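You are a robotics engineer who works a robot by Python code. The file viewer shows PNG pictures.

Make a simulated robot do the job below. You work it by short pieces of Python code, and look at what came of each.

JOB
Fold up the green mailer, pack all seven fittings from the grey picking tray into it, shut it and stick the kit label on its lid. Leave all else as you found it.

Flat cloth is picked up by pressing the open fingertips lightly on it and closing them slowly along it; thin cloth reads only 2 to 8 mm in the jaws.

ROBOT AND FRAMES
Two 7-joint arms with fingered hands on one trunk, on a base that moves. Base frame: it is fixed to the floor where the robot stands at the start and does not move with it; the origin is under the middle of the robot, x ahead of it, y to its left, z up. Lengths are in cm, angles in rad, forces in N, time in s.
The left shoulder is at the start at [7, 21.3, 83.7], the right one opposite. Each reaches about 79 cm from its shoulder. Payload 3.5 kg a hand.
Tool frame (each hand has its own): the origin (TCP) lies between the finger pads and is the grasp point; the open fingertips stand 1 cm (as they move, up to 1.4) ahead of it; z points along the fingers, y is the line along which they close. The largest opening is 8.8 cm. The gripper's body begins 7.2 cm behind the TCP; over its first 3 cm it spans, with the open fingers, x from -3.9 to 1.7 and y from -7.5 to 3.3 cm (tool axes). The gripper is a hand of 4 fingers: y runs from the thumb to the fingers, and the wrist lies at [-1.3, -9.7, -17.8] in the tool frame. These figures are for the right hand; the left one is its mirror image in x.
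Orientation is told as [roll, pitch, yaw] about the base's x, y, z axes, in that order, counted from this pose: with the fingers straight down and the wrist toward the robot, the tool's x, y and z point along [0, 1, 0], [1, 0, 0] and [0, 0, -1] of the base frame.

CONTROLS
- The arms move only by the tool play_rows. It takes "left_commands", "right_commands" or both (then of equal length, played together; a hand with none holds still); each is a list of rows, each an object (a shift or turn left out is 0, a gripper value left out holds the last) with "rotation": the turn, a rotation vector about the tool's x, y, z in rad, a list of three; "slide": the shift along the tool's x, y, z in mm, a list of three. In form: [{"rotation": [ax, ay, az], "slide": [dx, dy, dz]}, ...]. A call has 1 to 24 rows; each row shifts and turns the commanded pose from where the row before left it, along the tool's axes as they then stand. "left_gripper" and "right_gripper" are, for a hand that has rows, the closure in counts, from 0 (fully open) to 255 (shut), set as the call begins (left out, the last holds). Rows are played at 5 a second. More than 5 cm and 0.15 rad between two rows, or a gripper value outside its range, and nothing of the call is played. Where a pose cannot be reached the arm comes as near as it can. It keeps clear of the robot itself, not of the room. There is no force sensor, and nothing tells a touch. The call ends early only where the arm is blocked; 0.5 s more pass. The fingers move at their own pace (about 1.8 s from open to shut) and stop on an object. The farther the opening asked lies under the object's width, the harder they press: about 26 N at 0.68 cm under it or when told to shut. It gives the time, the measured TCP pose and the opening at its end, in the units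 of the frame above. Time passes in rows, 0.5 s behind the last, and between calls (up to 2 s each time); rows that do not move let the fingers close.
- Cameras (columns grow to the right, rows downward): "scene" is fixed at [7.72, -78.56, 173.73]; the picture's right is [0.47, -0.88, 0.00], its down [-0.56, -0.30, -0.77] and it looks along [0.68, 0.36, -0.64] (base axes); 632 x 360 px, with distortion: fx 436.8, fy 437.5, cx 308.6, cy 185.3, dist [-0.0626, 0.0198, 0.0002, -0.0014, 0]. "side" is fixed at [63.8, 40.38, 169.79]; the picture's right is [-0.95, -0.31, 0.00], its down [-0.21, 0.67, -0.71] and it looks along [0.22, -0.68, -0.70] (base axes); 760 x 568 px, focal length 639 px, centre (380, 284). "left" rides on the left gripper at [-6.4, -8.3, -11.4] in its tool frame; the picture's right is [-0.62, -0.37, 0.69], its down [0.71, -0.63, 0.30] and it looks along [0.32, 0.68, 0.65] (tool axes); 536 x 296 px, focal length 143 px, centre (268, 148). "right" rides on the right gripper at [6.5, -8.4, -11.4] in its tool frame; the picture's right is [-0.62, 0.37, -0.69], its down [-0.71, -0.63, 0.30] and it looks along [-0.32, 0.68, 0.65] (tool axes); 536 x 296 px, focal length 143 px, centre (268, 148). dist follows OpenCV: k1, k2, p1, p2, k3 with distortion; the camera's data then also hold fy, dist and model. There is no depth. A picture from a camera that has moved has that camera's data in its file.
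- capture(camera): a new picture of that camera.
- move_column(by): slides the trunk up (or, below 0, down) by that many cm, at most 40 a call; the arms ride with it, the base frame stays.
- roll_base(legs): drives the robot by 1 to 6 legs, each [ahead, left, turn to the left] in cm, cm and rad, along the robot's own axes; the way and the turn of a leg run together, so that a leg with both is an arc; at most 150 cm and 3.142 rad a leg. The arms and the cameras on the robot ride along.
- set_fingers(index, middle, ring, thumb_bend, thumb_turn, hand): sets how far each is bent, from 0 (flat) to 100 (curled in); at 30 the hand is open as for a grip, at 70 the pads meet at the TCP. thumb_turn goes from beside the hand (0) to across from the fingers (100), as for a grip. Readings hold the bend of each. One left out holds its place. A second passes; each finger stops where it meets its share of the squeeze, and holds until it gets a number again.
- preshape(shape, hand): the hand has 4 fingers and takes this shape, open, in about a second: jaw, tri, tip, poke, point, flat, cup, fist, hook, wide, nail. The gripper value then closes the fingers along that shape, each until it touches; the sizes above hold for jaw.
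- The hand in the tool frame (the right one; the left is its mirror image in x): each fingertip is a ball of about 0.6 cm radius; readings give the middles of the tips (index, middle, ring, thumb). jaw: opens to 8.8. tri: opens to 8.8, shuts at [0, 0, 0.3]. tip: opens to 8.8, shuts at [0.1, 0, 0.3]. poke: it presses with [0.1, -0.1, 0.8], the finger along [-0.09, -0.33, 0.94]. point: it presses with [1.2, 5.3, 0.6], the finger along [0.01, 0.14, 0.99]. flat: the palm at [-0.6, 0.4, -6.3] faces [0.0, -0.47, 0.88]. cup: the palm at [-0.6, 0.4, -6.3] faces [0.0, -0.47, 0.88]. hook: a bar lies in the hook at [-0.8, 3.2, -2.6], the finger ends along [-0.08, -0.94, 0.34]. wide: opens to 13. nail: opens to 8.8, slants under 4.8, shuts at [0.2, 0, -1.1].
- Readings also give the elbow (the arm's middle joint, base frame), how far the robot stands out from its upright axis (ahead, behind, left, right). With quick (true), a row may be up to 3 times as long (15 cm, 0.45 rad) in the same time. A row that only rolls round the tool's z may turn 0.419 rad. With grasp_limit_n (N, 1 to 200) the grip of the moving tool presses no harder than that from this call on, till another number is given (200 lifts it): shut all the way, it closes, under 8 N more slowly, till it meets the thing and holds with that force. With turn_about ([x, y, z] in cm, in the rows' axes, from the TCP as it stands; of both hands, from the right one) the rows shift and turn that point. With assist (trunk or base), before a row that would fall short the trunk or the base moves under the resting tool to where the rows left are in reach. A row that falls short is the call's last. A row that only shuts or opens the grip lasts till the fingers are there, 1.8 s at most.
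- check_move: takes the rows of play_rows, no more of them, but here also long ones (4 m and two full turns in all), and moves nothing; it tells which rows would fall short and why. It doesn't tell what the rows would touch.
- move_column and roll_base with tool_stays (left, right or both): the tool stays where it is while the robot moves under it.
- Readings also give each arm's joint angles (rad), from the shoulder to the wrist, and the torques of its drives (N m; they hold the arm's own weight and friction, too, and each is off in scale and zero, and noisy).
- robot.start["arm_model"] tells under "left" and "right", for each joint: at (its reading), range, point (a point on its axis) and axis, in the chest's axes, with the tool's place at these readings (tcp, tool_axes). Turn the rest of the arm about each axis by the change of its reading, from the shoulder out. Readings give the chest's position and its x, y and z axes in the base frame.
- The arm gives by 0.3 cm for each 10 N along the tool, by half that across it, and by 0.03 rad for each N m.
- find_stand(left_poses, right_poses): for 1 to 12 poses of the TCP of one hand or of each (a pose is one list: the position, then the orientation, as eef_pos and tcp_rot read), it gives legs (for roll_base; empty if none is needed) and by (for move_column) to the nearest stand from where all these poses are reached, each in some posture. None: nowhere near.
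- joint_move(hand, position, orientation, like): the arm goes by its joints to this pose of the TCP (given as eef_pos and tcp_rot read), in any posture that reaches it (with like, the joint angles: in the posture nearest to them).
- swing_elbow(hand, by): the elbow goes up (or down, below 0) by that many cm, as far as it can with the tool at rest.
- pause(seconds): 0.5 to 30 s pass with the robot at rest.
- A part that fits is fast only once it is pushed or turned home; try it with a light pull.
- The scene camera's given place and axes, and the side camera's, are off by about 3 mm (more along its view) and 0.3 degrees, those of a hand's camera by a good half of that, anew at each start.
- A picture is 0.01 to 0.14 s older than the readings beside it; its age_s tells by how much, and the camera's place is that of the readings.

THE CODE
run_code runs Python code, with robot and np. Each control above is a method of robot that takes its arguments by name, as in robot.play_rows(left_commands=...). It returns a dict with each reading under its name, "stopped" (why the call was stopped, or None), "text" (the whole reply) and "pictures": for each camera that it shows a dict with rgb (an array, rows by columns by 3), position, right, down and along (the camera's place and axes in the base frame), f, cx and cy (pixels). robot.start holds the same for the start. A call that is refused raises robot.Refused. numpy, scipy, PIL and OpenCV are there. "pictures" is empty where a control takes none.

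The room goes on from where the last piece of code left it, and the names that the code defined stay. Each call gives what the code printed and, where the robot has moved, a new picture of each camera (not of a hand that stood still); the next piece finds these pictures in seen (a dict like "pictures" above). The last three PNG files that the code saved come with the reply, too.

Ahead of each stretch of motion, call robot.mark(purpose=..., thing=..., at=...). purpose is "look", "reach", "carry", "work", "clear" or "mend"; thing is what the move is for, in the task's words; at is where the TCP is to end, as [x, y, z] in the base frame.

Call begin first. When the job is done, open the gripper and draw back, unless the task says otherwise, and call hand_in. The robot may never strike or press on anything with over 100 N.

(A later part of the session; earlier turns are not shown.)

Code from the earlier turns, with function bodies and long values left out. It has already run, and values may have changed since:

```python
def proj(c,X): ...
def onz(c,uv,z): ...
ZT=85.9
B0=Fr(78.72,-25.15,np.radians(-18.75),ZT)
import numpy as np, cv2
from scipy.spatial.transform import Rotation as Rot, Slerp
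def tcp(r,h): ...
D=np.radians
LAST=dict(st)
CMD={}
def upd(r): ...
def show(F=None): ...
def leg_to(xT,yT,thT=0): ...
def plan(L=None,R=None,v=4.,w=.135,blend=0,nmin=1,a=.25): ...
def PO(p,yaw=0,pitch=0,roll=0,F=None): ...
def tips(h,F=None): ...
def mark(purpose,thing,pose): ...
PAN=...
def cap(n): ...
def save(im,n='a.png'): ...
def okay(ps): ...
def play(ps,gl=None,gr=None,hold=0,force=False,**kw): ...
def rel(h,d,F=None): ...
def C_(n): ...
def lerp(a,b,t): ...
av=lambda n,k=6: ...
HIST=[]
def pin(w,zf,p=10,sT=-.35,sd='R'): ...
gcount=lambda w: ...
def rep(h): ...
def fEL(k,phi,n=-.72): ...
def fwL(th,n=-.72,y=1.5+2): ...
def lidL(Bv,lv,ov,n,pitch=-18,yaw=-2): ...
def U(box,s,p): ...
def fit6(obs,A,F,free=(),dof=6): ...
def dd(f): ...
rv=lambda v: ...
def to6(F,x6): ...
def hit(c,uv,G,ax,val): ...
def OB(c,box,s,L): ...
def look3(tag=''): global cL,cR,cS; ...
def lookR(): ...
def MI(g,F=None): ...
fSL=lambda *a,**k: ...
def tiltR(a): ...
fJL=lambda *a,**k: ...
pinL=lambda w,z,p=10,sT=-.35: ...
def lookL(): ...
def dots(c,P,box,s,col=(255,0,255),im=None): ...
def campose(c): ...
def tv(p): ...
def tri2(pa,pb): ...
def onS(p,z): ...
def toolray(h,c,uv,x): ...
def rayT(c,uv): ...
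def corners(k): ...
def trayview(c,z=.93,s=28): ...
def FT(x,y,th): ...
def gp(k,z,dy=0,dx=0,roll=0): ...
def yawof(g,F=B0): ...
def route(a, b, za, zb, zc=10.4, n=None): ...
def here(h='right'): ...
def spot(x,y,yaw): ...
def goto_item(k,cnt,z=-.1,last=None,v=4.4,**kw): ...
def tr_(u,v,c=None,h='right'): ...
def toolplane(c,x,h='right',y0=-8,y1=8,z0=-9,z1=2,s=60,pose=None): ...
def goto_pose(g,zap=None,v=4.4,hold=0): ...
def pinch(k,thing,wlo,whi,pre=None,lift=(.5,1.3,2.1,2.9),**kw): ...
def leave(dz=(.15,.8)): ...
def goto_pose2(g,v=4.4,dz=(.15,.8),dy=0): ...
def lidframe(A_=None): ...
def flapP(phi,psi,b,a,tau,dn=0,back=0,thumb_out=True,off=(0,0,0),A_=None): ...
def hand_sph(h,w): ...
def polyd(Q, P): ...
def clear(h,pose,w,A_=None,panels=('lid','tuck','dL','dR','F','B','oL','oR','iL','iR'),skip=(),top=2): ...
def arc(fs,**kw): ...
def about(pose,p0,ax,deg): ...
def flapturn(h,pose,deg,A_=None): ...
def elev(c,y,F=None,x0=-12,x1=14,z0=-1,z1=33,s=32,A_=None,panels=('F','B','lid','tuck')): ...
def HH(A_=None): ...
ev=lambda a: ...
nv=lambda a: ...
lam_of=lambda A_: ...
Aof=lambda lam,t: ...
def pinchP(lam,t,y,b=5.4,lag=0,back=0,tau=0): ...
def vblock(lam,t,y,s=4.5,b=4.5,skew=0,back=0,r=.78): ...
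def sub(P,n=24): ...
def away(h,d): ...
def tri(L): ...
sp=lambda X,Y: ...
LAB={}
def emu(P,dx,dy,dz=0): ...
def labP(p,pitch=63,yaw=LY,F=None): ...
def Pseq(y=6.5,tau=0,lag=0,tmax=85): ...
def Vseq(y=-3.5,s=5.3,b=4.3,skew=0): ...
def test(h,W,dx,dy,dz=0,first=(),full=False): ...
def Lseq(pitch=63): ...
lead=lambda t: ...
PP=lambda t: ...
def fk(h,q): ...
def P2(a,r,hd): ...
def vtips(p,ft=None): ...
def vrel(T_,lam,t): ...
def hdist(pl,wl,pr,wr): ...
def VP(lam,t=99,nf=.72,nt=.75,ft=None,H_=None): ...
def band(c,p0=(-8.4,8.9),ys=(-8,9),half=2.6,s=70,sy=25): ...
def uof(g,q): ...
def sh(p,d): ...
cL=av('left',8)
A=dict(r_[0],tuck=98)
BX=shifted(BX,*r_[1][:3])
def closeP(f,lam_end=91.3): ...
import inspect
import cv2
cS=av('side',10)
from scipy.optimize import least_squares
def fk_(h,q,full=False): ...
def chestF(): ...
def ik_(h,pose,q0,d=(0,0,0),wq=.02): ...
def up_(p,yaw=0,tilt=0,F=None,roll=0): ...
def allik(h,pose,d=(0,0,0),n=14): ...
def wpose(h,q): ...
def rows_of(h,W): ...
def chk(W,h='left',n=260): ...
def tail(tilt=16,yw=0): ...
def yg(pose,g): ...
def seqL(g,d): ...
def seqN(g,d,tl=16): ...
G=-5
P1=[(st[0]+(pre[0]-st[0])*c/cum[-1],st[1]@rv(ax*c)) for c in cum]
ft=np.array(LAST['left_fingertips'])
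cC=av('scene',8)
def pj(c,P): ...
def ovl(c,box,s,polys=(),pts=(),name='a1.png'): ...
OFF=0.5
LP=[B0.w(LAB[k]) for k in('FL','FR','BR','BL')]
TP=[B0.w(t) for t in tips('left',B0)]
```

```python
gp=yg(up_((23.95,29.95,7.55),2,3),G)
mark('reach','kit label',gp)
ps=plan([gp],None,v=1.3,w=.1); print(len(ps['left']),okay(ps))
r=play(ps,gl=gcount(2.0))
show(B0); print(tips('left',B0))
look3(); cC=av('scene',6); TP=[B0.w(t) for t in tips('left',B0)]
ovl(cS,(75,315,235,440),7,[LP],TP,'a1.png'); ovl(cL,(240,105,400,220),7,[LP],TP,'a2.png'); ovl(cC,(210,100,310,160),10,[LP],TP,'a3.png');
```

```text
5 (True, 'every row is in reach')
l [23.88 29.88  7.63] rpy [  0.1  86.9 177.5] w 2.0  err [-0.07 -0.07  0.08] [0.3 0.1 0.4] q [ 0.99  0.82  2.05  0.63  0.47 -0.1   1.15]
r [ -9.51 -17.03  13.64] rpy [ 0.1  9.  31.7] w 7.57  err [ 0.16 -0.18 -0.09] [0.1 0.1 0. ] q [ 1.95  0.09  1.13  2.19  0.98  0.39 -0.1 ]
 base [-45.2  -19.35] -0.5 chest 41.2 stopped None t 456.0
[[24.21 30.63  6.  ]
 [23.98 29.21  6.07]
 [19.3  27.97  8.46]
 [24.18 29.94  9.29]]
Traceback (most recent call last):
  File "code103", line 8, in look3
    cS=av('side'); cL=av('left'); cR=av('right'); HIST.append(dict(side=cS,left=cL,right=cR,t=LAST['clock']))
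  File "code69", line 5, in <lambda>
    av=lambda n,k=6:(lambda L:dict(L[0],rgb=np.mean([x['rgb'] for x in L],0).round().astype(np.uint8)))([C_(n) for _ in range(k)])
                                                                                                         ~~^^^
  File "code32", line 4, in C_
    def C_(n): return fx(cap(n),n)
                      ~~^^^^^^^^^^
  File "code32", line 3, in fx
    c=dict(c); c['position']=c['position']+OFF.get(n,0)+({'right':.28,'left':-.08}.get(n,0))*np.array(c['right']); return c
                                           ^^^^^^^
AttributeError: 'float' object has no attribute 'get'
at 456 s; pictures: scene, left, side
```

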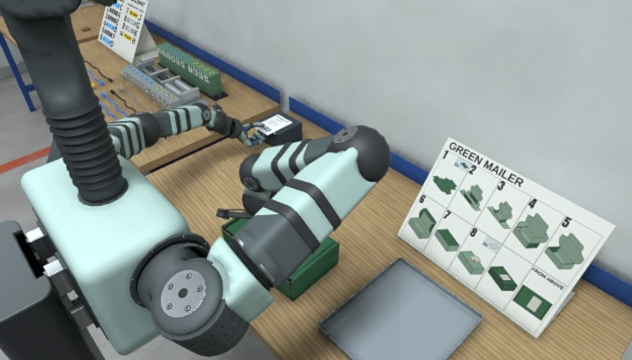

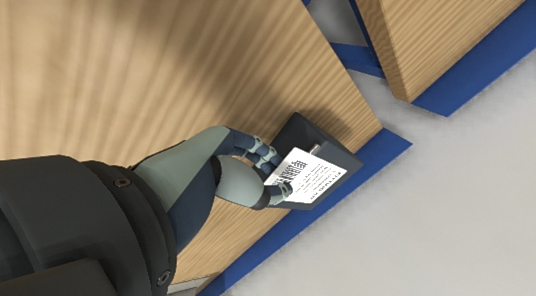

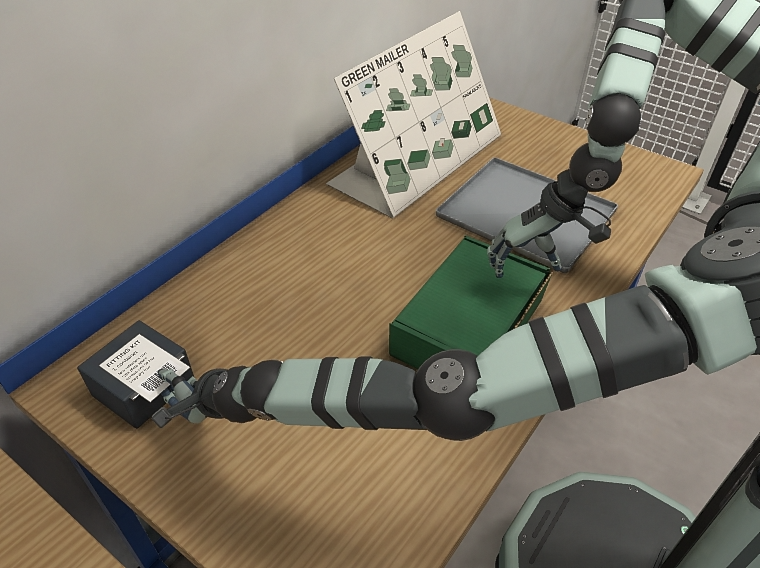

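```python
OFF={'side':np.array(HIST[-1]['side']['position'])-np.array(cap('side')['position']),'scene':np.array(cC['position'])-np.array(cap('scene')['position'])}
print(OFF, np.array(HIST[-1]['right']['position'])-C_('right')['position'])
def ovl(c,box,s,polys=(),pts=(),name='a1.png'):
    x0,y0,x1,y1=box; im=cv2.resize(c['rgb'][y0:y1,x0:x1],None,fx=s,fy=s,interpolation=cv2.INTER_CUBIC).copy()
    f=lambda X:tuple(np.round(((np.array(proj(c,X)).ravel()[:2]-[x0,y0])*s+.5*s-.5)).astype(int))
    for P in polys:
        for a,b in zip(P,list(P[1:])+[P[0]]): cv2.line(im,f(a),f(b),(255,0,0),1,cv2.LINE_AA)
    for X in pts: cv2.circle(im,f(X),3,(255,255,0),-1)
    if name: save(im,name)
    return im
look3(); cC=av('scene',6); TP=[B0.w(t) for t in tips('left',B0)]
ovl(cS,(75,315,235,440),7,[LP],TP,'a1.png'); ovl(cL,(240,105,400,220),7,[LP],TP,'a2.png'); ovl(cC,(210,100,310,160),10,[LP],TP,'a3.png');
```

```text
{'side': array([-0.39,  0.24,  0.1 ]), 'scene': array([-0.57,  0.19,  0.1 ])} [ 0.01 -0.02 -0.  ]
at 456 s; pictures: a1.png, a2.png, a3.png
```

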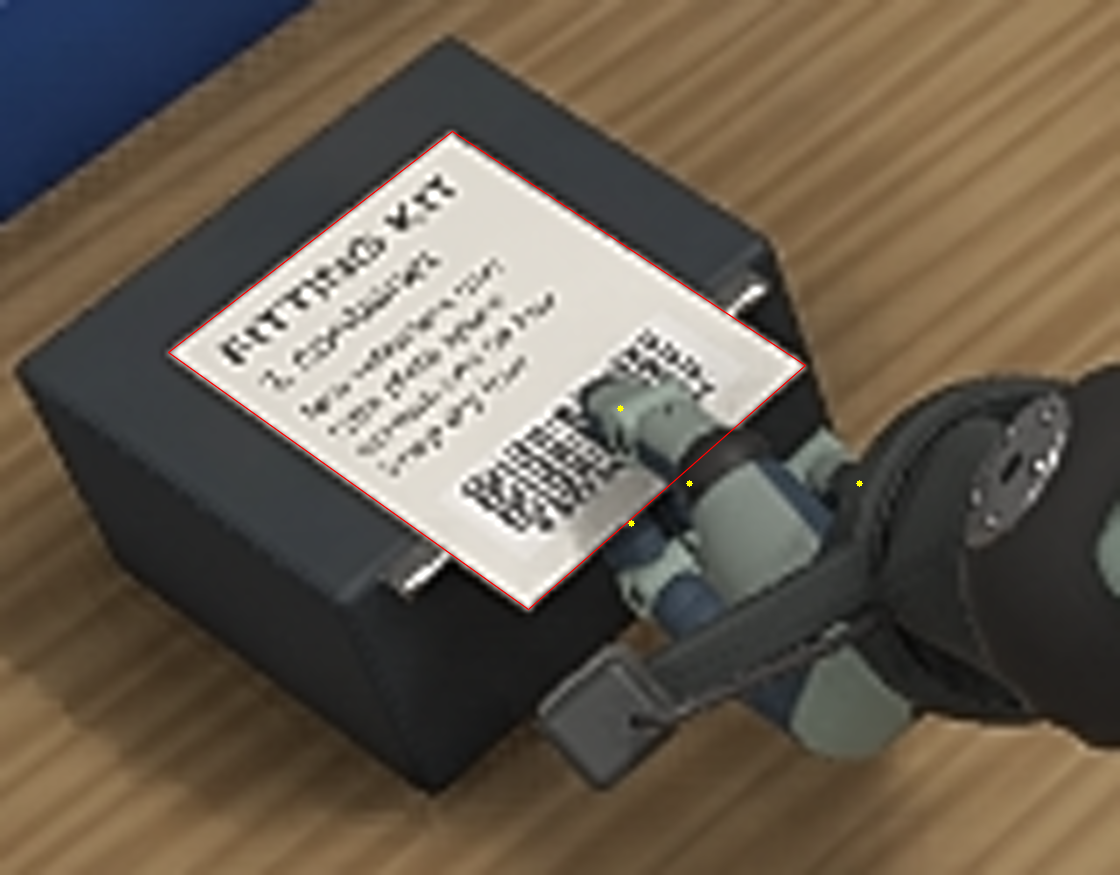

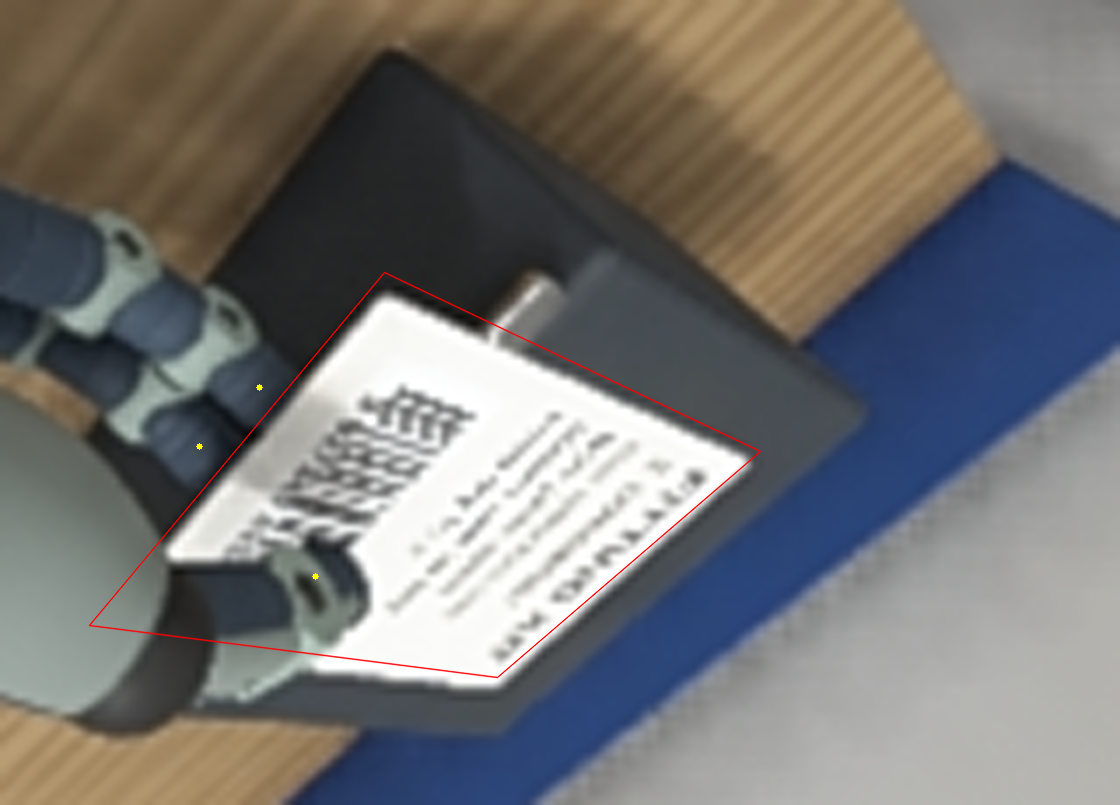

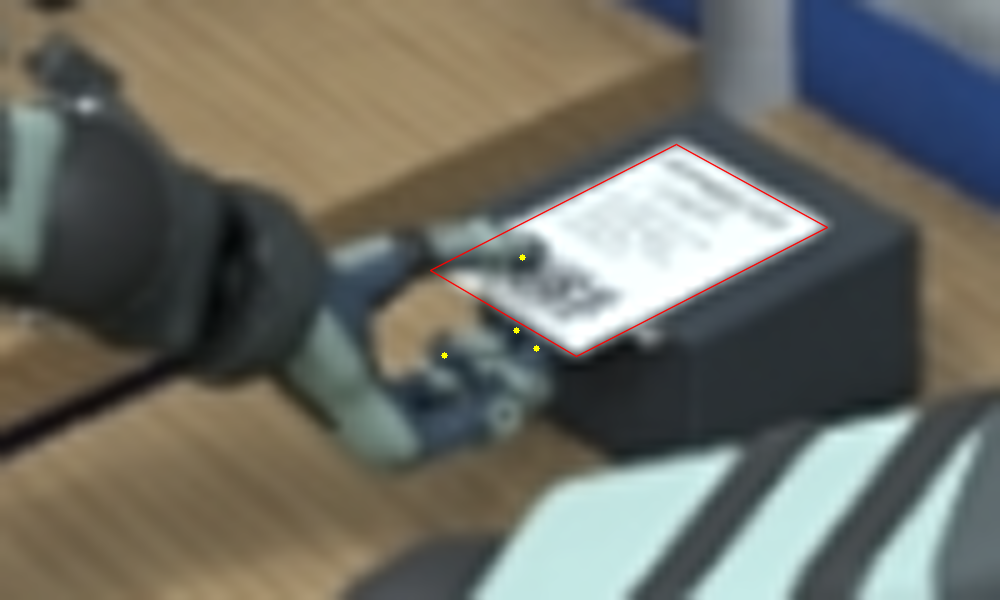

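```python
p=rel('left',(.25,0,-.05),B0)
mark('reach','kit label',p)
r=play({'left':[p]*4},gl=255,grasp_limit_n=12)
show(B0); print(tips('left',B0),LAST['left_fingertips'],LAST['left_bend'])
def lk(boxS=(75,315,235,440),boxC=(210,100,310,160),polys=None):
    global cC,TP
    look3(); cC=av('scene',6); TP=[B0.w(t) for t in tips('left',B0)]; polys=[LP] if polys is None else polys
    ovl(cS,boxS,int(1100/(boxS[2]-boxS[0])),polys,TP,'a1.png'); ovl(cL,(220,95,420,230),6,polys,TP,'a2.png'); ovl(cC,boxC,int(1100/(boxC[2]-boxC[0])),polys,TP,'a3.png')
lk()
```

```text
l [24.1  29.85  7.51] rpy [  0.6  86.7 177.9] w 0.01  err [-0.1  -0.1   0.01] [0.2 0.3 0.2] q [ 1.01  0.8   2.04  0.59  0.47 -0.11  1.14]
r [ -9.51 -17.04  13.63] rpy [ 0.1  9.  31.7] w 7.57  err [ 0.16 -0.19 -0.1 ] [0.1 0.1 0. ] q [ 1.95  0.09  1.13  2.19  0.98  0.39 -0.1 ]
 base [-45.2  -19.35] -0.5 chest 41.2 stopped None t 457.2
[[24.48 30.59  7.22]
 [24.43 29.15  7.18]
 [19.52 27.95  8.36]
 [24.46 29.84  8.16]] [[-0.76, 0.27, 0.36], [0.69, 0.31, 0.38], [2.12, -0.59, -4.53], [0.0, -0.67, 0.32]] [69.0, 70.0, 95.0, 70.0, 100.0]
at 457 s; pictures: scene, left, side, a1.png, a2.png, a3.png
```

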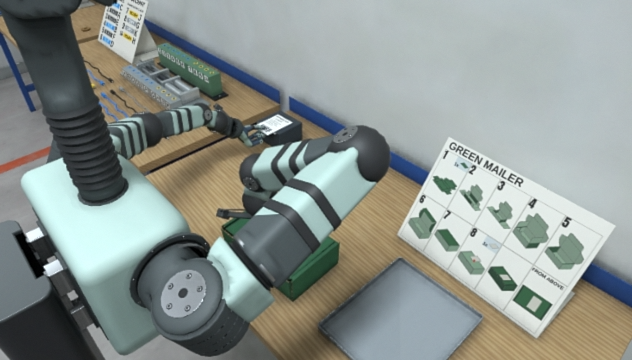

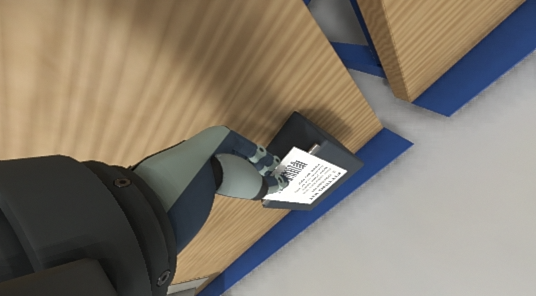

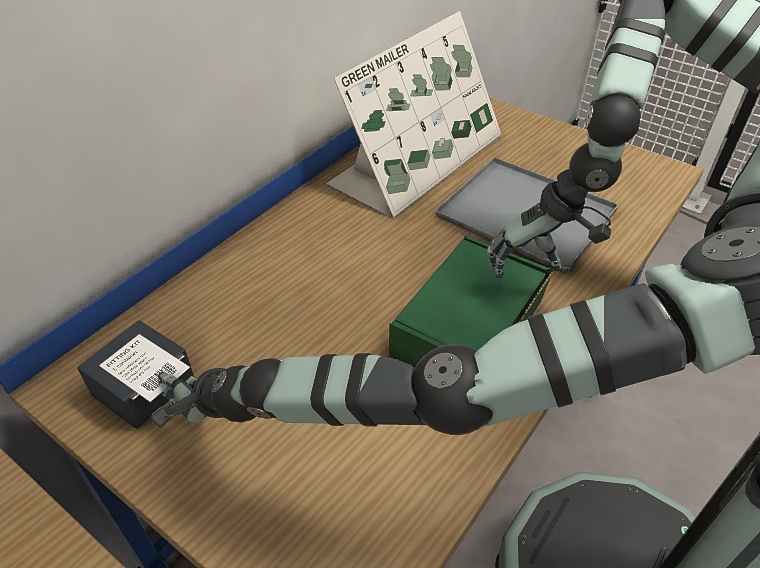

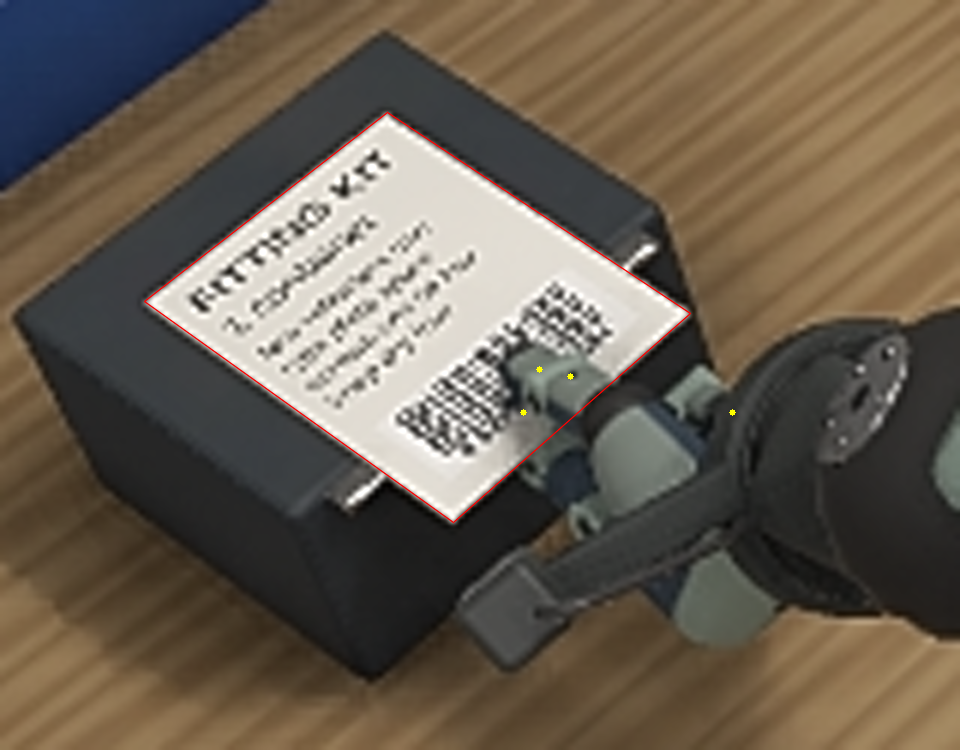

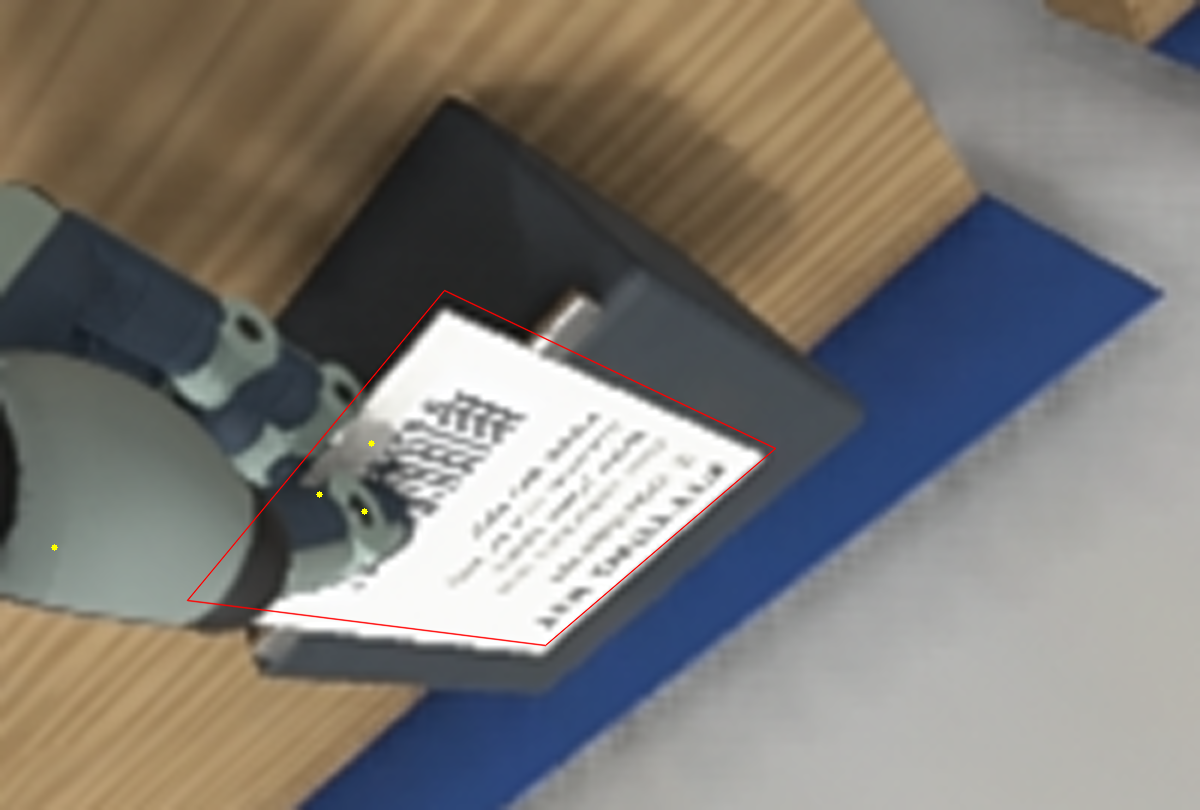

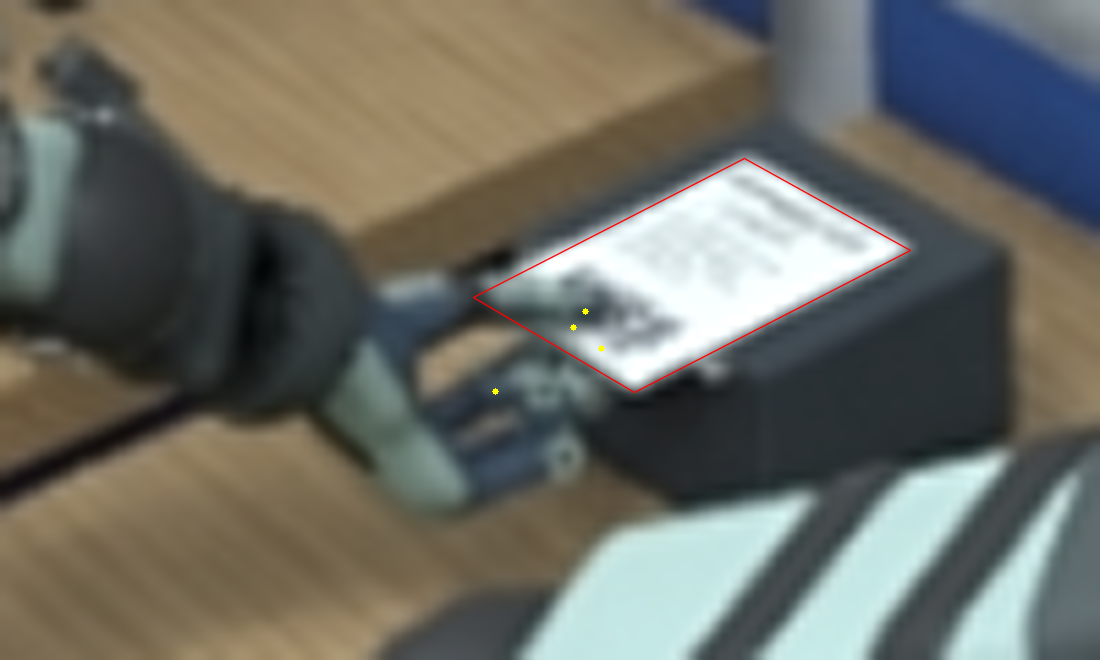

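```python
W=[yg(up_((24.1,29.95,8.7),2,9),G),yg(up_((23.8,29.95,10.2),2,14),G)]
mark('work','kit label',W[-1])
ps=plan(W,None,v=.5,w=.06); print(len(ps['left']),okay(ps))
r=play(ps)
show(B0); print(tips('left',B0),LAST['left_fingertips'],LAST['left_bend'])
lk()
```

```text
7 (True, 'every row is in reach')
l [23.86 29.89 10.23] rpy [   4.9   76.1 -177.9] w 0.01  err [ 0.06 -0.06  0.03] [ 0.  -0.1  0.2] q [ 1.24  0.73  1.9   0.41  0.77 -0.12  1.13]
r [ -9.5  -17.04  13.63] rpy [ 0.1  9.  31.7] w 7.57  err [ 0.17 -0.19 -0.1 ] [0.1 0.1 0. ] q [ 1.95  0.09  1.13  2.19  0.98  0.39 -0.1 ]
 base [-45.2  -19.35] -0.5 chest 41.2 stopped None t 459.3
[[24.18 30.38  9.97]
 [23.88 29.23  9.97]
 [18.47 28.07 11.93]
 [24.24 29.84 10.75]] [[-0.51, 0.17, 0.35], [0.65, 0.25, 0.11], [2.09, -0.35, -5.54], [0.04, -0.6, 0.25]] [71.0, 71.0, 100.0, 69.0, 100.0]
at 459 s; pictures: scene, left, side, a1.png, a2.png, a3.png
```

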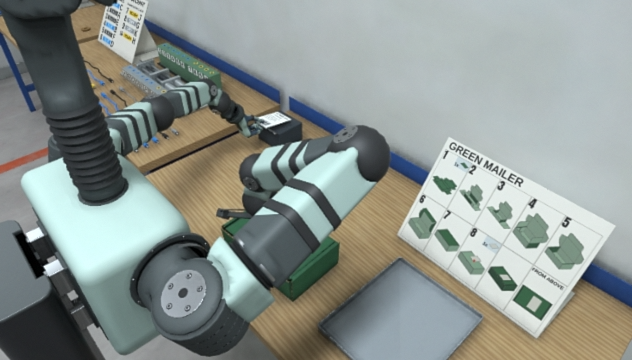

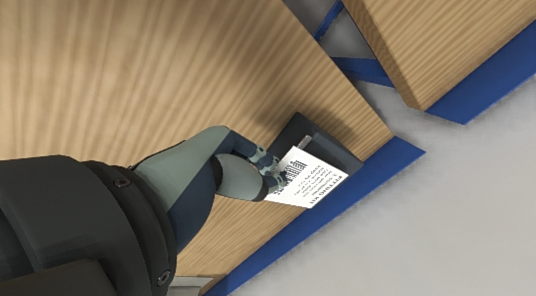

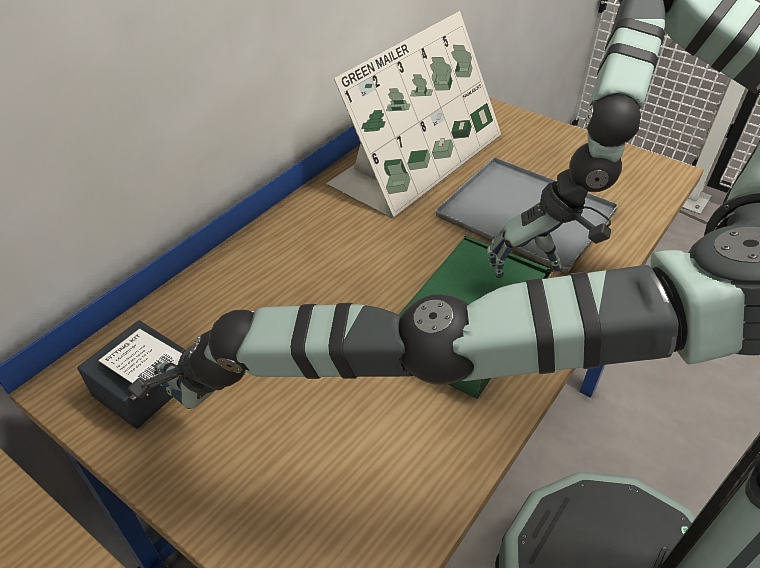

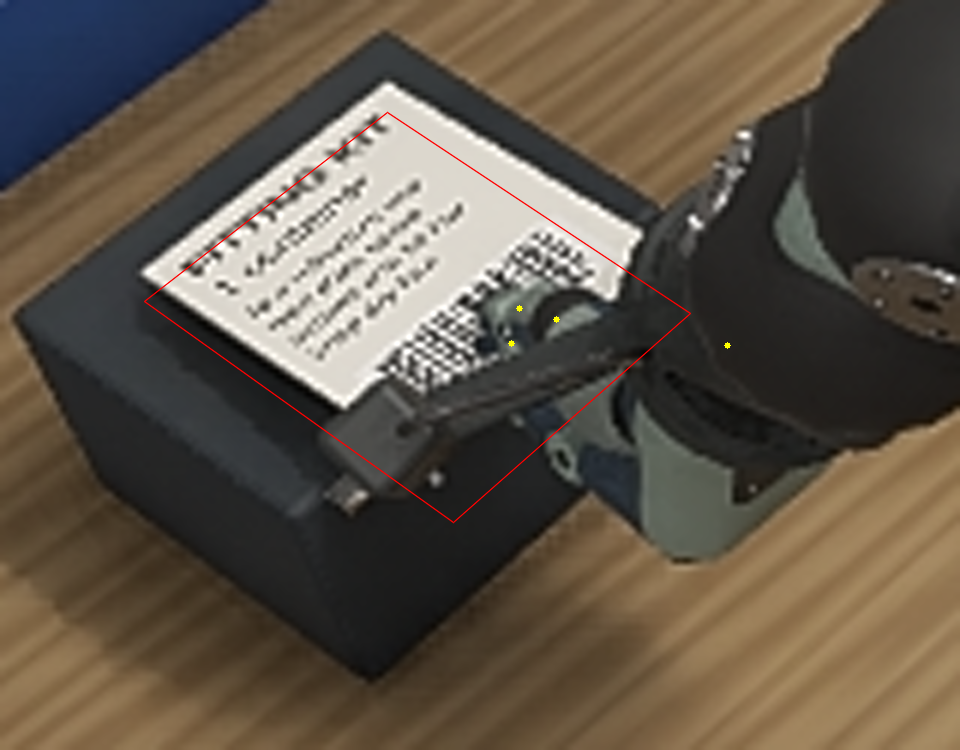

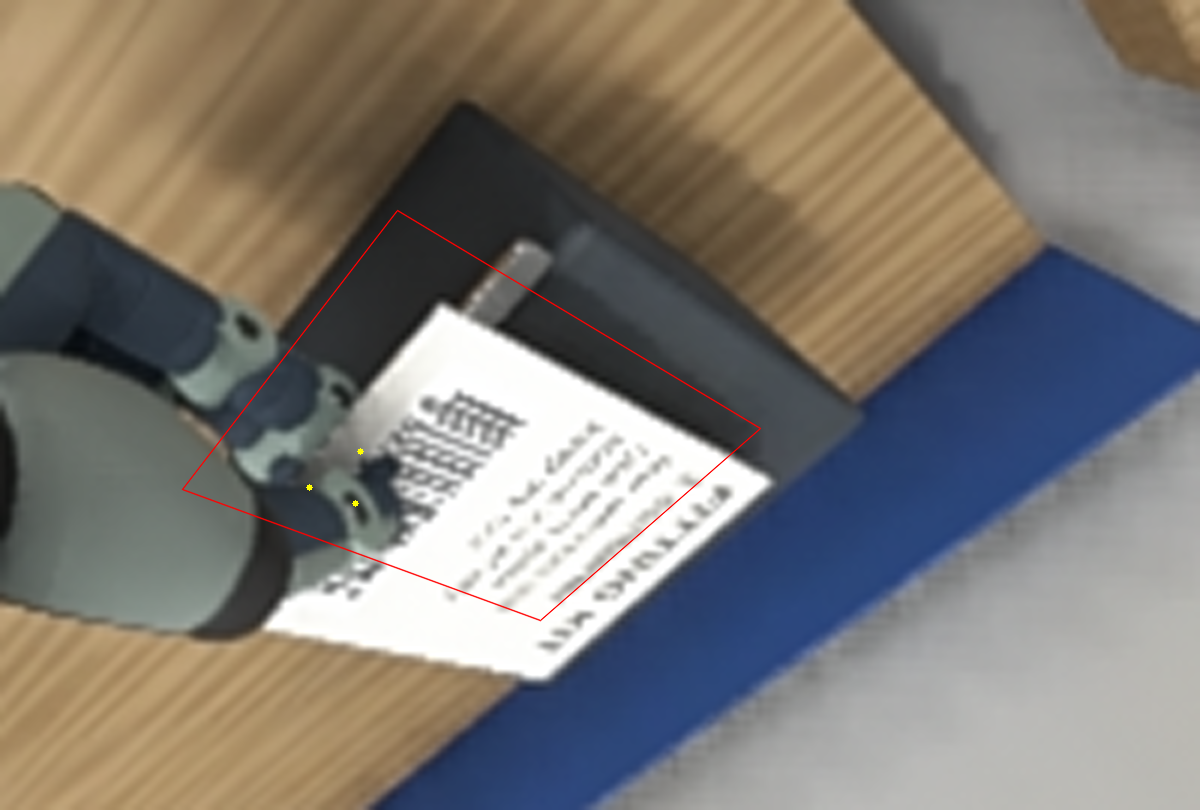

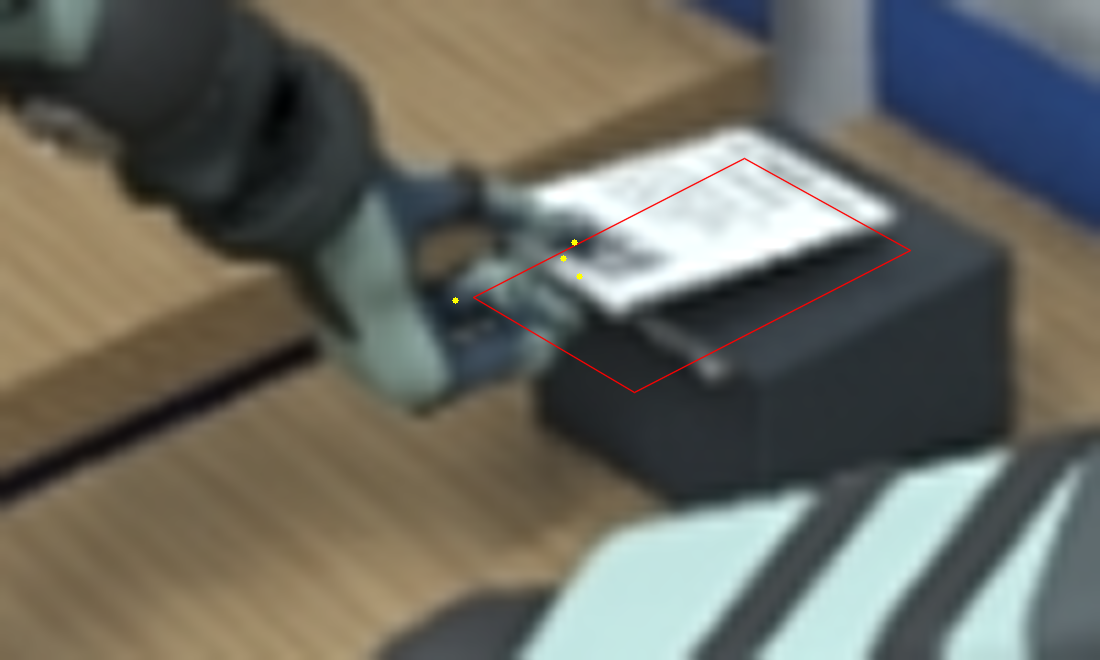

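```python
LC=dict(FL=(-5.7,3.85),FR=(-5.7,-3.85),BL=(5.7,3.85),BR=(5.7,-3.85))
def fitlab(obs,x0):
    def f(x):
        R_=Rot.from_euler('ZYX',x[3:],degrees=True).as_matrix()
        return np.concatenate([np.array(proj(c,BX.w(x[:3]+R_@np.r_[LC[k],0]))).ravel()[:2]-(np.array(uv)-.5) for c,k,uv in obs])
    s=least_squares(f,x0); print('label BX',np.round(s.x,2),'res',np.round(s.fun,1)); return s.x
def labpose(x): return BX.w(x[:3]),BX.R@Rot.from_euler('ZYX',x[3:],degrees=True).as_matrix()
def labpoly(p): return [p[0]+p[1]@np.r_[LC[k],0] for k in('FL','FR','BR','BL')]
obs=[(cS,'BL',(98.2,360.3)),(cS,'BR',(139.5,328.5)),(cC,'BL',(277.5,111.6)),(cC,'BR',(291.5,119.5)),(cC,'FR',(266.1,128.4)),(cL,'FL',(293.5,145.5)),(cL,'BL',(349,175.3)),(cL,'BR',(310.2,208.8))]
x=fitlab(obs,np.r_[BX.l(B0.w([28.7,30,9.5])),-2,9,0])
lp=labpose(x); tp=tcp(LAST,'left'); INH=(tp[1].T@(lp[0]-tp[0]),tp[1].T@lp[1]); print(INH)
def hold_(cx,cy,zfar,tilt,yaw=0):
    R_=BX.R@Rot.from_euler('ZYX',[yaw,tilt,0],degrees=True).as_matrix(); far=BX.w([cx+5.7,cy,zfar]); c=far-R_@[5.7,0,0]
    Rt=R_@INH[1].T; return c-Rt@INH[0],Rt
for tl in(10,12,14,16):
    p=hold_(.2,-2,8.2,tl); N,X,r_=hand_sph('left',0); Q=np.array([BX.l(p[0]+p[1]@x_) for x_ in X])
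    print(tl,BX.l(p[0]),[(n,round(q[0],1),round(q[2]-rr,1)) for n,q,rr in zip(N,Q,r_) if n[0] in 'im'])
print({k:(PAN[k][3]) for k in('lid','tuck','dL','F')}); print(A)
```

```text
label BX [34.47 39.82  9.97 -2.98  7.57 -0.73] res [ 1.2 -1.2  1.1 -1.1 -0.2 -0.   0.3 -0.1  0.1 -0.5 -0.1 -0.2  1.1 -1.2  0.8 -1.2]
(array([-0.29, -0.86,  4.55]), array([[-0.06, -1.  , -0.  ],
       [-0.11,  0.01, -0.99],
       [ 0.99, -0.06, -0.11]]))
10 [-4.33 -2.01  9.65] [('iT', np.float64(-4.2), np.float64(8.4)), ('iD', np.float64(-6.2), np.float64(8.0)), ('iP', np.float64(-9.0), np.float64(6.9)), ('iK', np.float64(-11.7), np.float64(8.0)), ('mT', np.float64(-4.3), np.float64(8.4)), ('mD', np.float64(-6.3), np.float64(8.1)), ('mP', np.float64(-9.1), np.float64(6.9)), ('mK', np.float64(-11.8), np.float64(8.0))]
12 [-4.27 -2.01 10.  ] [('iT', np.float64(-4.2), np.float64(8.7)), ('iD', np.float64(-6.2), np.float64(8.5)), ('iP', np.float64(-9.0), np.float64(7.5)), ('iK', np.float64(-11.7), np.float64(8.6)), ('mT', np.float64(-4.2), np.float64(8.7)), ('mD', np.float64(-6.3), np.float64(8.5)), ('mP', np.float64(-9.1), np.float64(7.5)), ('mK', np.float64(-11.8), np.float64(8.6))]
14 [-4.21 -2.01 10.36] [('iT', np.float64(-4.1), np.float64(9.1)), ('iD', np.float64(-6.1), np.float64(8.9)), ('iP', np.float64(-8.9), np.float64(8.0)), ('iK', np.float64(-11.6), np.float64(9.2)), ('mT', np.float64(-4.2), np.float64(9.1)), ('mD', np.float64(-6.2), np.float64(8.9)), ('mP', np.float64(-9.0), np.float64(8.0)), ('mK', np.float64(-11.7), np.float64(9.3))]
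16 [-4.12 -2.01 10.71] [('iT', np.float64(-4.1), np.float64(9.4)), ('iD', np.float64(-6.1), np.float64(9.3)), ('iP', np.float64(-8.9), np.float64(8.5)), ('iK', np.float64(-11.5), np.float64(9.8)), ('mT', np.float64(-4.1), np.float64(9.4)), ('mD', np.float64(-6.2), np.float64(9.3)), ('mP', np.float64(-9.0), np.float64(8.5)), ('mK', np.float64(-11.6), np.float64(9.9))]
{'lid': [(16.05, -11.75), (32, -11.75), (32, 11.75), (16.05, 11.75)], 'tuck': [(32, -11.3), (37.3, -11.3), (38.6, -10.7), (39.2, -9.4), (39.2, 9.4), (38.6, 10.7), (37.3, 11.3), (32, 11.3)], 'dL': [(16.2, 11.75), (16.6, 13.3), (17.5, 14.8), (19.5, 16.7), (22.9, 18.68), (28.9, 18.68), (31.3, 11.75)], 'F': [(-8.2, -12.58), (-16.03, -12.58), (-16.03, -1.1), (-15, -0.4), (-15, 0.4), (-16.03, 1.1), (-16.03, 12.58), (-8.2, 12.58)]}
{'B': np.float64(90.4228295301456), 'lid': np.float64(69.04102728424564), 'F': np.float64(87.06090878181034), 'eFR': 90, 'eBR': 90, 'oR': 89, 'sR': 90, 'iR': 90, 'eFL': 90, 'eBL': 92, 'oL': 89, 'sL': 90, 'iL': 90, 'dL': np.float64(88.20802622900047), 'dR': np.float64(90.20308648267088), 'tuck': 98}
at 459 s; pictures: none, as the robot has not moved
```

```python
Hh=cv2.getPerspectiveTransform(np.float32([(303,490),(506,628),(430,740),(232,595)]),np.float32([(0,0),(1,0),(1,1),(0,1)]))
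q=cv2.perspectiveTransform(np.float32([[(381,565),(436,601),(381,684),(323,642)]]),Hh)[0]; print(q,q.mean(0))
Hh=cv2.getPerspectiveTransform(np.float32([(522,318),(660,225),(705,360),(570,462)]),np.float32([(0,0),(1,0),(1,1),(0,1)]))
q=cv2.perspectiveTransform(np.float32([[(590,296),(630,270),(662,378),(621,402)]]),Hh)[0]; print(q,q.mean(0))
im=cC['rgb']; 
src=np.float32([(303,490),(506,628),(430,740),(232,595)])/7+[480,215]-.5
Hh=cv2.getPerspectiveTransform(np.float32(src),np.float32([(100,100),(100+25.6*30,100),(100+25.6*30,100+16.8*30),(100,100+16.8*30)]))
save(cv2.warpPerspective(im,Hh,(968,704),flags=cv2.INTER_CUBIC),'a1.png')
DB=np.array([-12,-12,0.])
Lf=hold_(.2,-2,8.2,15); Lhov=sh(Lf,(0,0,3.0))
Rst=PO((3.5,-9.5,14),70,22,0,BX)
WL=[(CMD['left'][0]+B0.R@[-5,-2,3.5],CMD['left'][1]),emu([sh(Lf,(0,0,4.5))],*DB)[0]]
WR=[rel('right',(4,0,1.5),B0),emu([Rst],*DB)[0]]
ps=plan(WL,WR,v=3,w=.1,blend=3); print(len(ps['left']),okay(ps))
rest_L=emu([Lhov,Lf,Lf,sh(Lf,(-4,0,0)),sh(Lf,(-6,5,3))],*DB); rest_R=emu([PO((4.3,-2,13),70,22,0,BX),PO((4.3,-2,12),70,22,0,BX)]+[PO((4.3,-2,9.2),70,22,0,BX)]*3,*DB)
r=robot.check_move(left_commands=rows_of('left',ps['left'][2::3]+[ps['left'][-1]]+rest_L),right_commands=rows_of('right',ps['right'][2::3]+[ps['right'][-1]]+rest_R)); print(r['text'][:500])
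for a,b in zip(ps['left'][::3],ps['right'][::3]): print(B0.l(a[0]),B0.l(b[0]))
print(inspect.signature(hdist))
```

```text
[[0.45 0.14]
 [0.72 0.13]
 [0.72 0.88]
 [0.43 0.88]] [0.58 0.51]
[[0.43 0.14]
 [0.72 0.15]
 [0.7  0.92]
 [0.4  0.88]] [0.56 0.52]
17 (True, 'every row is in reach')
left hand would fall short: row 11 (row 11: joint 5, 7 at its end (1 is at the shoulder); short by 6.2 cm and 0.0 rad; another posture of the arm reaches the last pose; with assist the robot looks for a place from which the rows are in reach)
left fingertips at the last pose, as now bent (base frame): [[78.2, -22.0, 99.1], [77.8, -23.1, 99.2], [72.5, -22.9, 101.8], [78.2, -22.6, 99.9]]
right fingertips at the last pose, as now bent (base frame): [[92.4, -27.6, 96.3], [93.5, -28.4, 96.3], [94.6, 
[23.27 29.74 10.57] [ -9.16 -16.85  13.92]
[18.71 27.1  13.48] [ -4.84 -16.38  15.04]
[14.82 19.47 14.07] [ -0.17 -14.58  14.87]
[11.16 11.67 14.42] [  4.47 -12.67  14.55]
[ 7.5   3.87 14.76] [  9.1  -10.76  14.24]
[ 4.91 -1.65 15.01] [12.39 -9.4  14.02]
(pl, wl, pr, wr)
at 459 s; pictures: scene, side, a1.png
```

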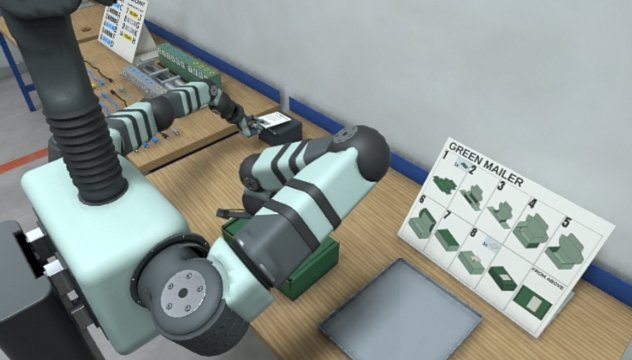

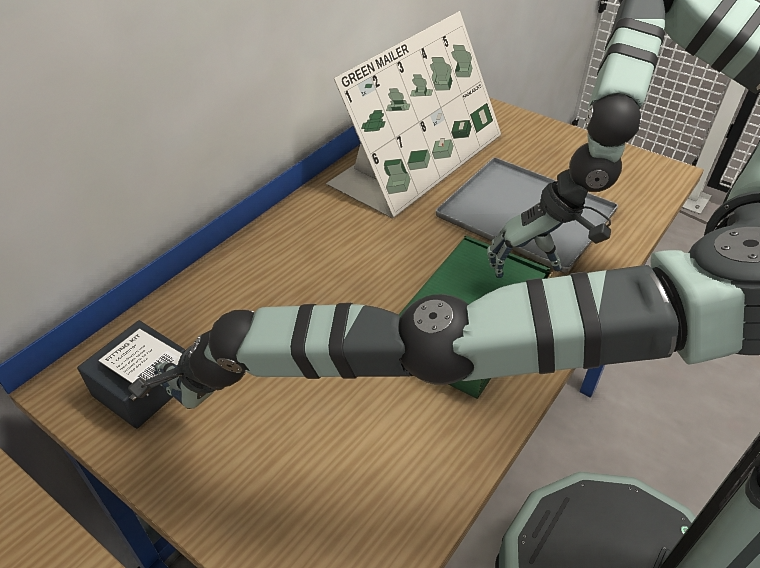

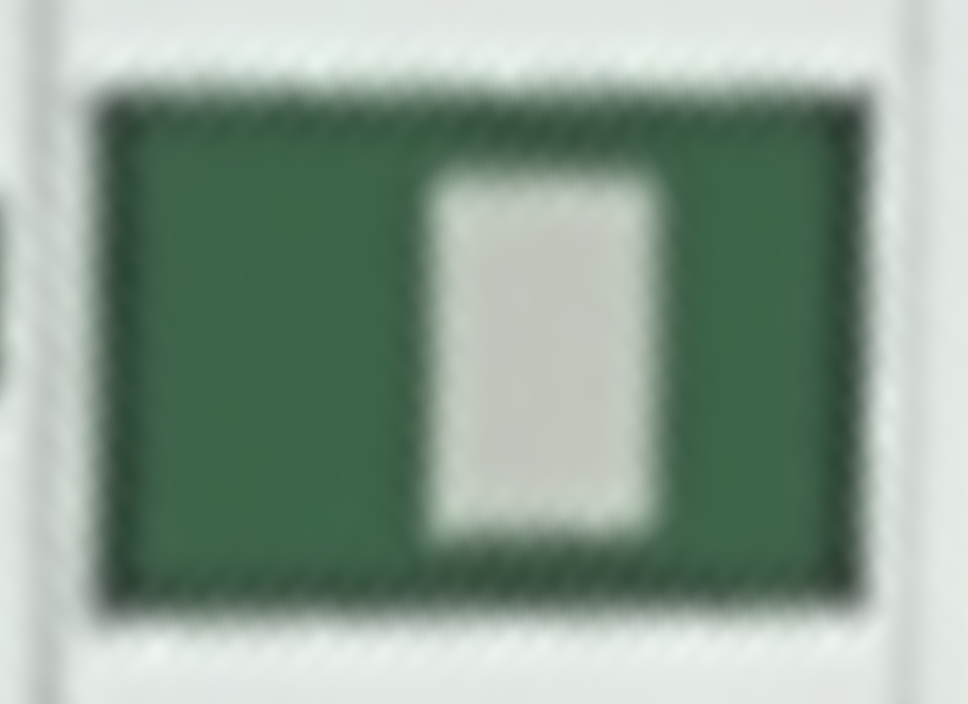

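```python
def emu2(P,xT,yT,thT):
    x,y,th=LAST['robot x, y, heading']; b0=np.array([x,y,0]); b1=np.r_[B0.w([xT,yT,0])[:2],0]; Rz=Rot.from_euler('z',th-(B0.th+D(thT))).as_matrix()
    return [(b0+Rz@(p[0]-b1),Rz@p[1]) for p in P]
def chk2(WL,WR,n=330):
    r=robot.check_move(left_commands=rows_of('left',WL),right_commands=rows_of('right',WR))
    return ' | '.join(l[:130] for l in r['text'].split('\n') if 'fingertips' not in l and l.strip())[:n].replace('(1 is at the shoulder)','').replace('hand would fall short','')
Lf=hold_(.1,-2,8.2,15)
def unroll(p,deg,d): 
    q=sh(p,d); return q[0],q[1]@rv(np.array([0,.6,.8])*D(deg))
print(BX.R.T@unroll(Lf,30,(0,0,0))[1],'\n',BX.R.T@unroll(Lf,-30,(0,0,0))[1])
def both(stand,yw=75,pt=0,sg=1):
    Rst=PO((3.5,-10,14),yw,pt,0,BX)
    l0=(CMD['left'][0]+B0.R@[-5,-2,3.5],CMD['left'][1]); l1=emu2([sh(Lf,(0,0,4.5))],*stand)[0]; r0=rel('right',(3,-1,1.5),B0); r1=emu2([Rst],*stand)[0]
    WL=[l0,lerp(l0,l1,.33),lerp(l0,l1,.66),l1]+emu2([sh(Lf,(0,0,2)),Lf,Lf,sh(Lf,(-3.5,0,0)),unroll(Lf,sg*25,(-5,4,2)),unroll(Lf,sg*60,(-6,14,6)),unroll(Lf,sg*60,(-6,14,6)),unroll(Lf,sg*60,(-6,14,6))],*stand)
    WR=[r0,lerp(r0,r1,.33),lerp(r0,r1,.66),r1]+emu2([PO((4.3,-4,13),yw,pt,0,BX),PO((4.3,-2,12),yw,pt,0,BX)]+[PO((4.3,-2,9.2),yw,pt,0,BX)]*4+[PO((-4,-2,9),yw,pt,0,BX),PO((4,-2,9),yw,pt,0,BX)],*stand)
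    return chk2(WL,WR)
for stand in [(-50,-32.4,20),(-52,-33,20),(-54,-33,14),(-50,-36,20),(-48,-34,28),(-52,-30,25)]:
    print(stand,both(stand,75,0,1)); print('     ',both(stand,75,0,-1))
```

```text
[[-0.47 -0.25  0.84]
 [-0.84  0.4  -0.36]
 [-0.25 -0.88 -0.4 ]] 
 [[ 0.37 -0.3   0.88]
 [-0.89 -0.4   0.24]
 [ 0.28 -0.87 -0.41]]
(-50, -32.4, 20) every row is in reach
      left : row 9, 10, 11, 12 (row 9: joint 5, 7 at its end ; short by 4.2 cm and 0.401 rad;
(-52, -33, 20) every row is in reach
      left : row 9, 10, 11, 12 (row 9: joint 5, 7 at its end ; short by 2.7 cm and 0.244 rad;
(-54, -33, 14) every row is in reach
      left : row 9, 10, 11, 12 (row 9: joint 5, 7 at its end ; short by 2.9 cm and 0.262 rad;
(-50, -36, 20) every row is in reach
      left : row 9, 10, 11, 12 (row 9: joint 5, 7 at its end ; short by 2.0 cm and 0.175 rad;
(-48, -34, 28) every row is in reach
      left : row 9, 10, 11, 12 (row 9: joint 5, 7 at its end ; short by 2.4 cm and 0.209 rad;
(-52, -30, 25) every row is in reach
      left : row 9, 10, 11, 12 (row 9: joint 5, 7 at its end ; short by 2.7 cm and 0.244 rad;
at 459 s; pictures: scene, side
```

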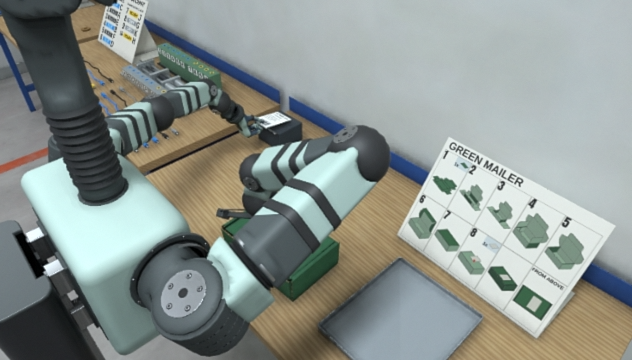

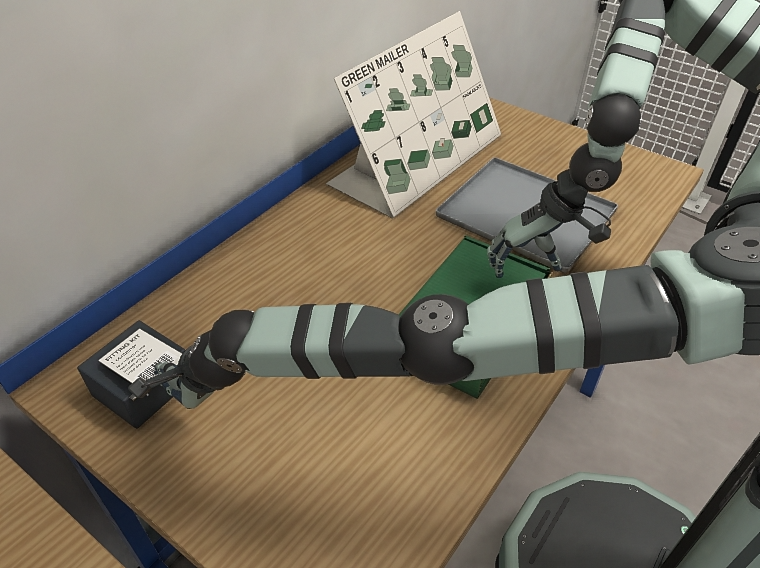

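```python
stand=(-52,-33,20); YR=82
print(both(stand,YR,0,1))
Rst=PO((3.8,-11,16),YR,0,0,BX); Lh=sh(Lf,(0,0,4.5))
l0=(CMD['left'][0]+B0.R@[-5,-3,3.8],CMD['left'][1]); l1=emu2([Lh],*stand)[0]; r1=emu2([Rst],*stand)[0]; r0=lerp(CMD['right'],r1,.45)
ps=plan([l0,l1],[r0,r1],v=3.2,w=.1,blend=3); print(len(ps['left']),okay(ps),leg_to(*stand))
mn=99;low=99
for a,b in zip(ps['left'],ps['right']):
    N,X,r_=hand_sph('right',5); Q=np.array([b[0]+b[1]@x_ for x_ in X]); lpz=(a[0]+a[1]@INH[0],a[1]@INH[1]); P=np.array(labpoly(lpz))
    mn=min(mn,(polyd(Q,P)-r_).min()); low=min(low,P[:,2].min()-ZT) if B0.l(a[0])[1]<20 else low
print('label-right hand',mn,'label lowest',low,B0.l(l1[0]),B0.l(r1[0]))
assert okay(ps)[0] and mn>2 and low>11
mark('carry','kit label',l1)
r=play(ps,gr=gcount(3.8))
show(B0); print(LAST['left_fingertips'],LAST['right_fingertips'])
save(cv2.resize(av('left')['rgb'][95:230,220:420],None,fx=5,fy=5,interpolation=cv2.INTER_CUBIC),'a2.png')
```

```text
every row is in reach
21 (True, 'every row is in reach') [-9.061970022546204, -12.371420400825778, 0.3578166156499291]
label-right hand 2.484773864510937 label lowest 12.699999999999989 [  3.06 -17.4   15.03] [  8.18 -28.34  16.  ]
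l [  2.92 -17.71  15.04] rpy [  1.7  68.8 161.6] w 0.01  err [-0.14 -0.31  0.01] [ 0.3 -0.1  0.3] q [1.58 0.35 1.41 2.05 1.27 0.6  2.87]
r [  8.37 -28.44  15.85] rpy [ 0.4  0.1 64.9] w 3.84  err [ 0.19 -0.1  -0.15] [ 0.1  0.4 -0.2] q [ 1.89  0.57  0.95  1.63  0.45 -0.27 -1.51]
 base [-45.2  -19.35] -0.5 chest 41.4 stopped None t 464.6
[[-0.82, 0.19, 0.42], [0.72, 0.27, 0.35], [2.09, -0.35, -5.54], [-0.04, -0.51, 0.23]] [[0.5, 2.53, 0.26], [-0.99, 2.52, 0.28], [-2.38, 2.51, -0.08], [-0.04, -2.44, 0.18]]
at 465 s; pictures: scene, right, left, side, a2.png
```

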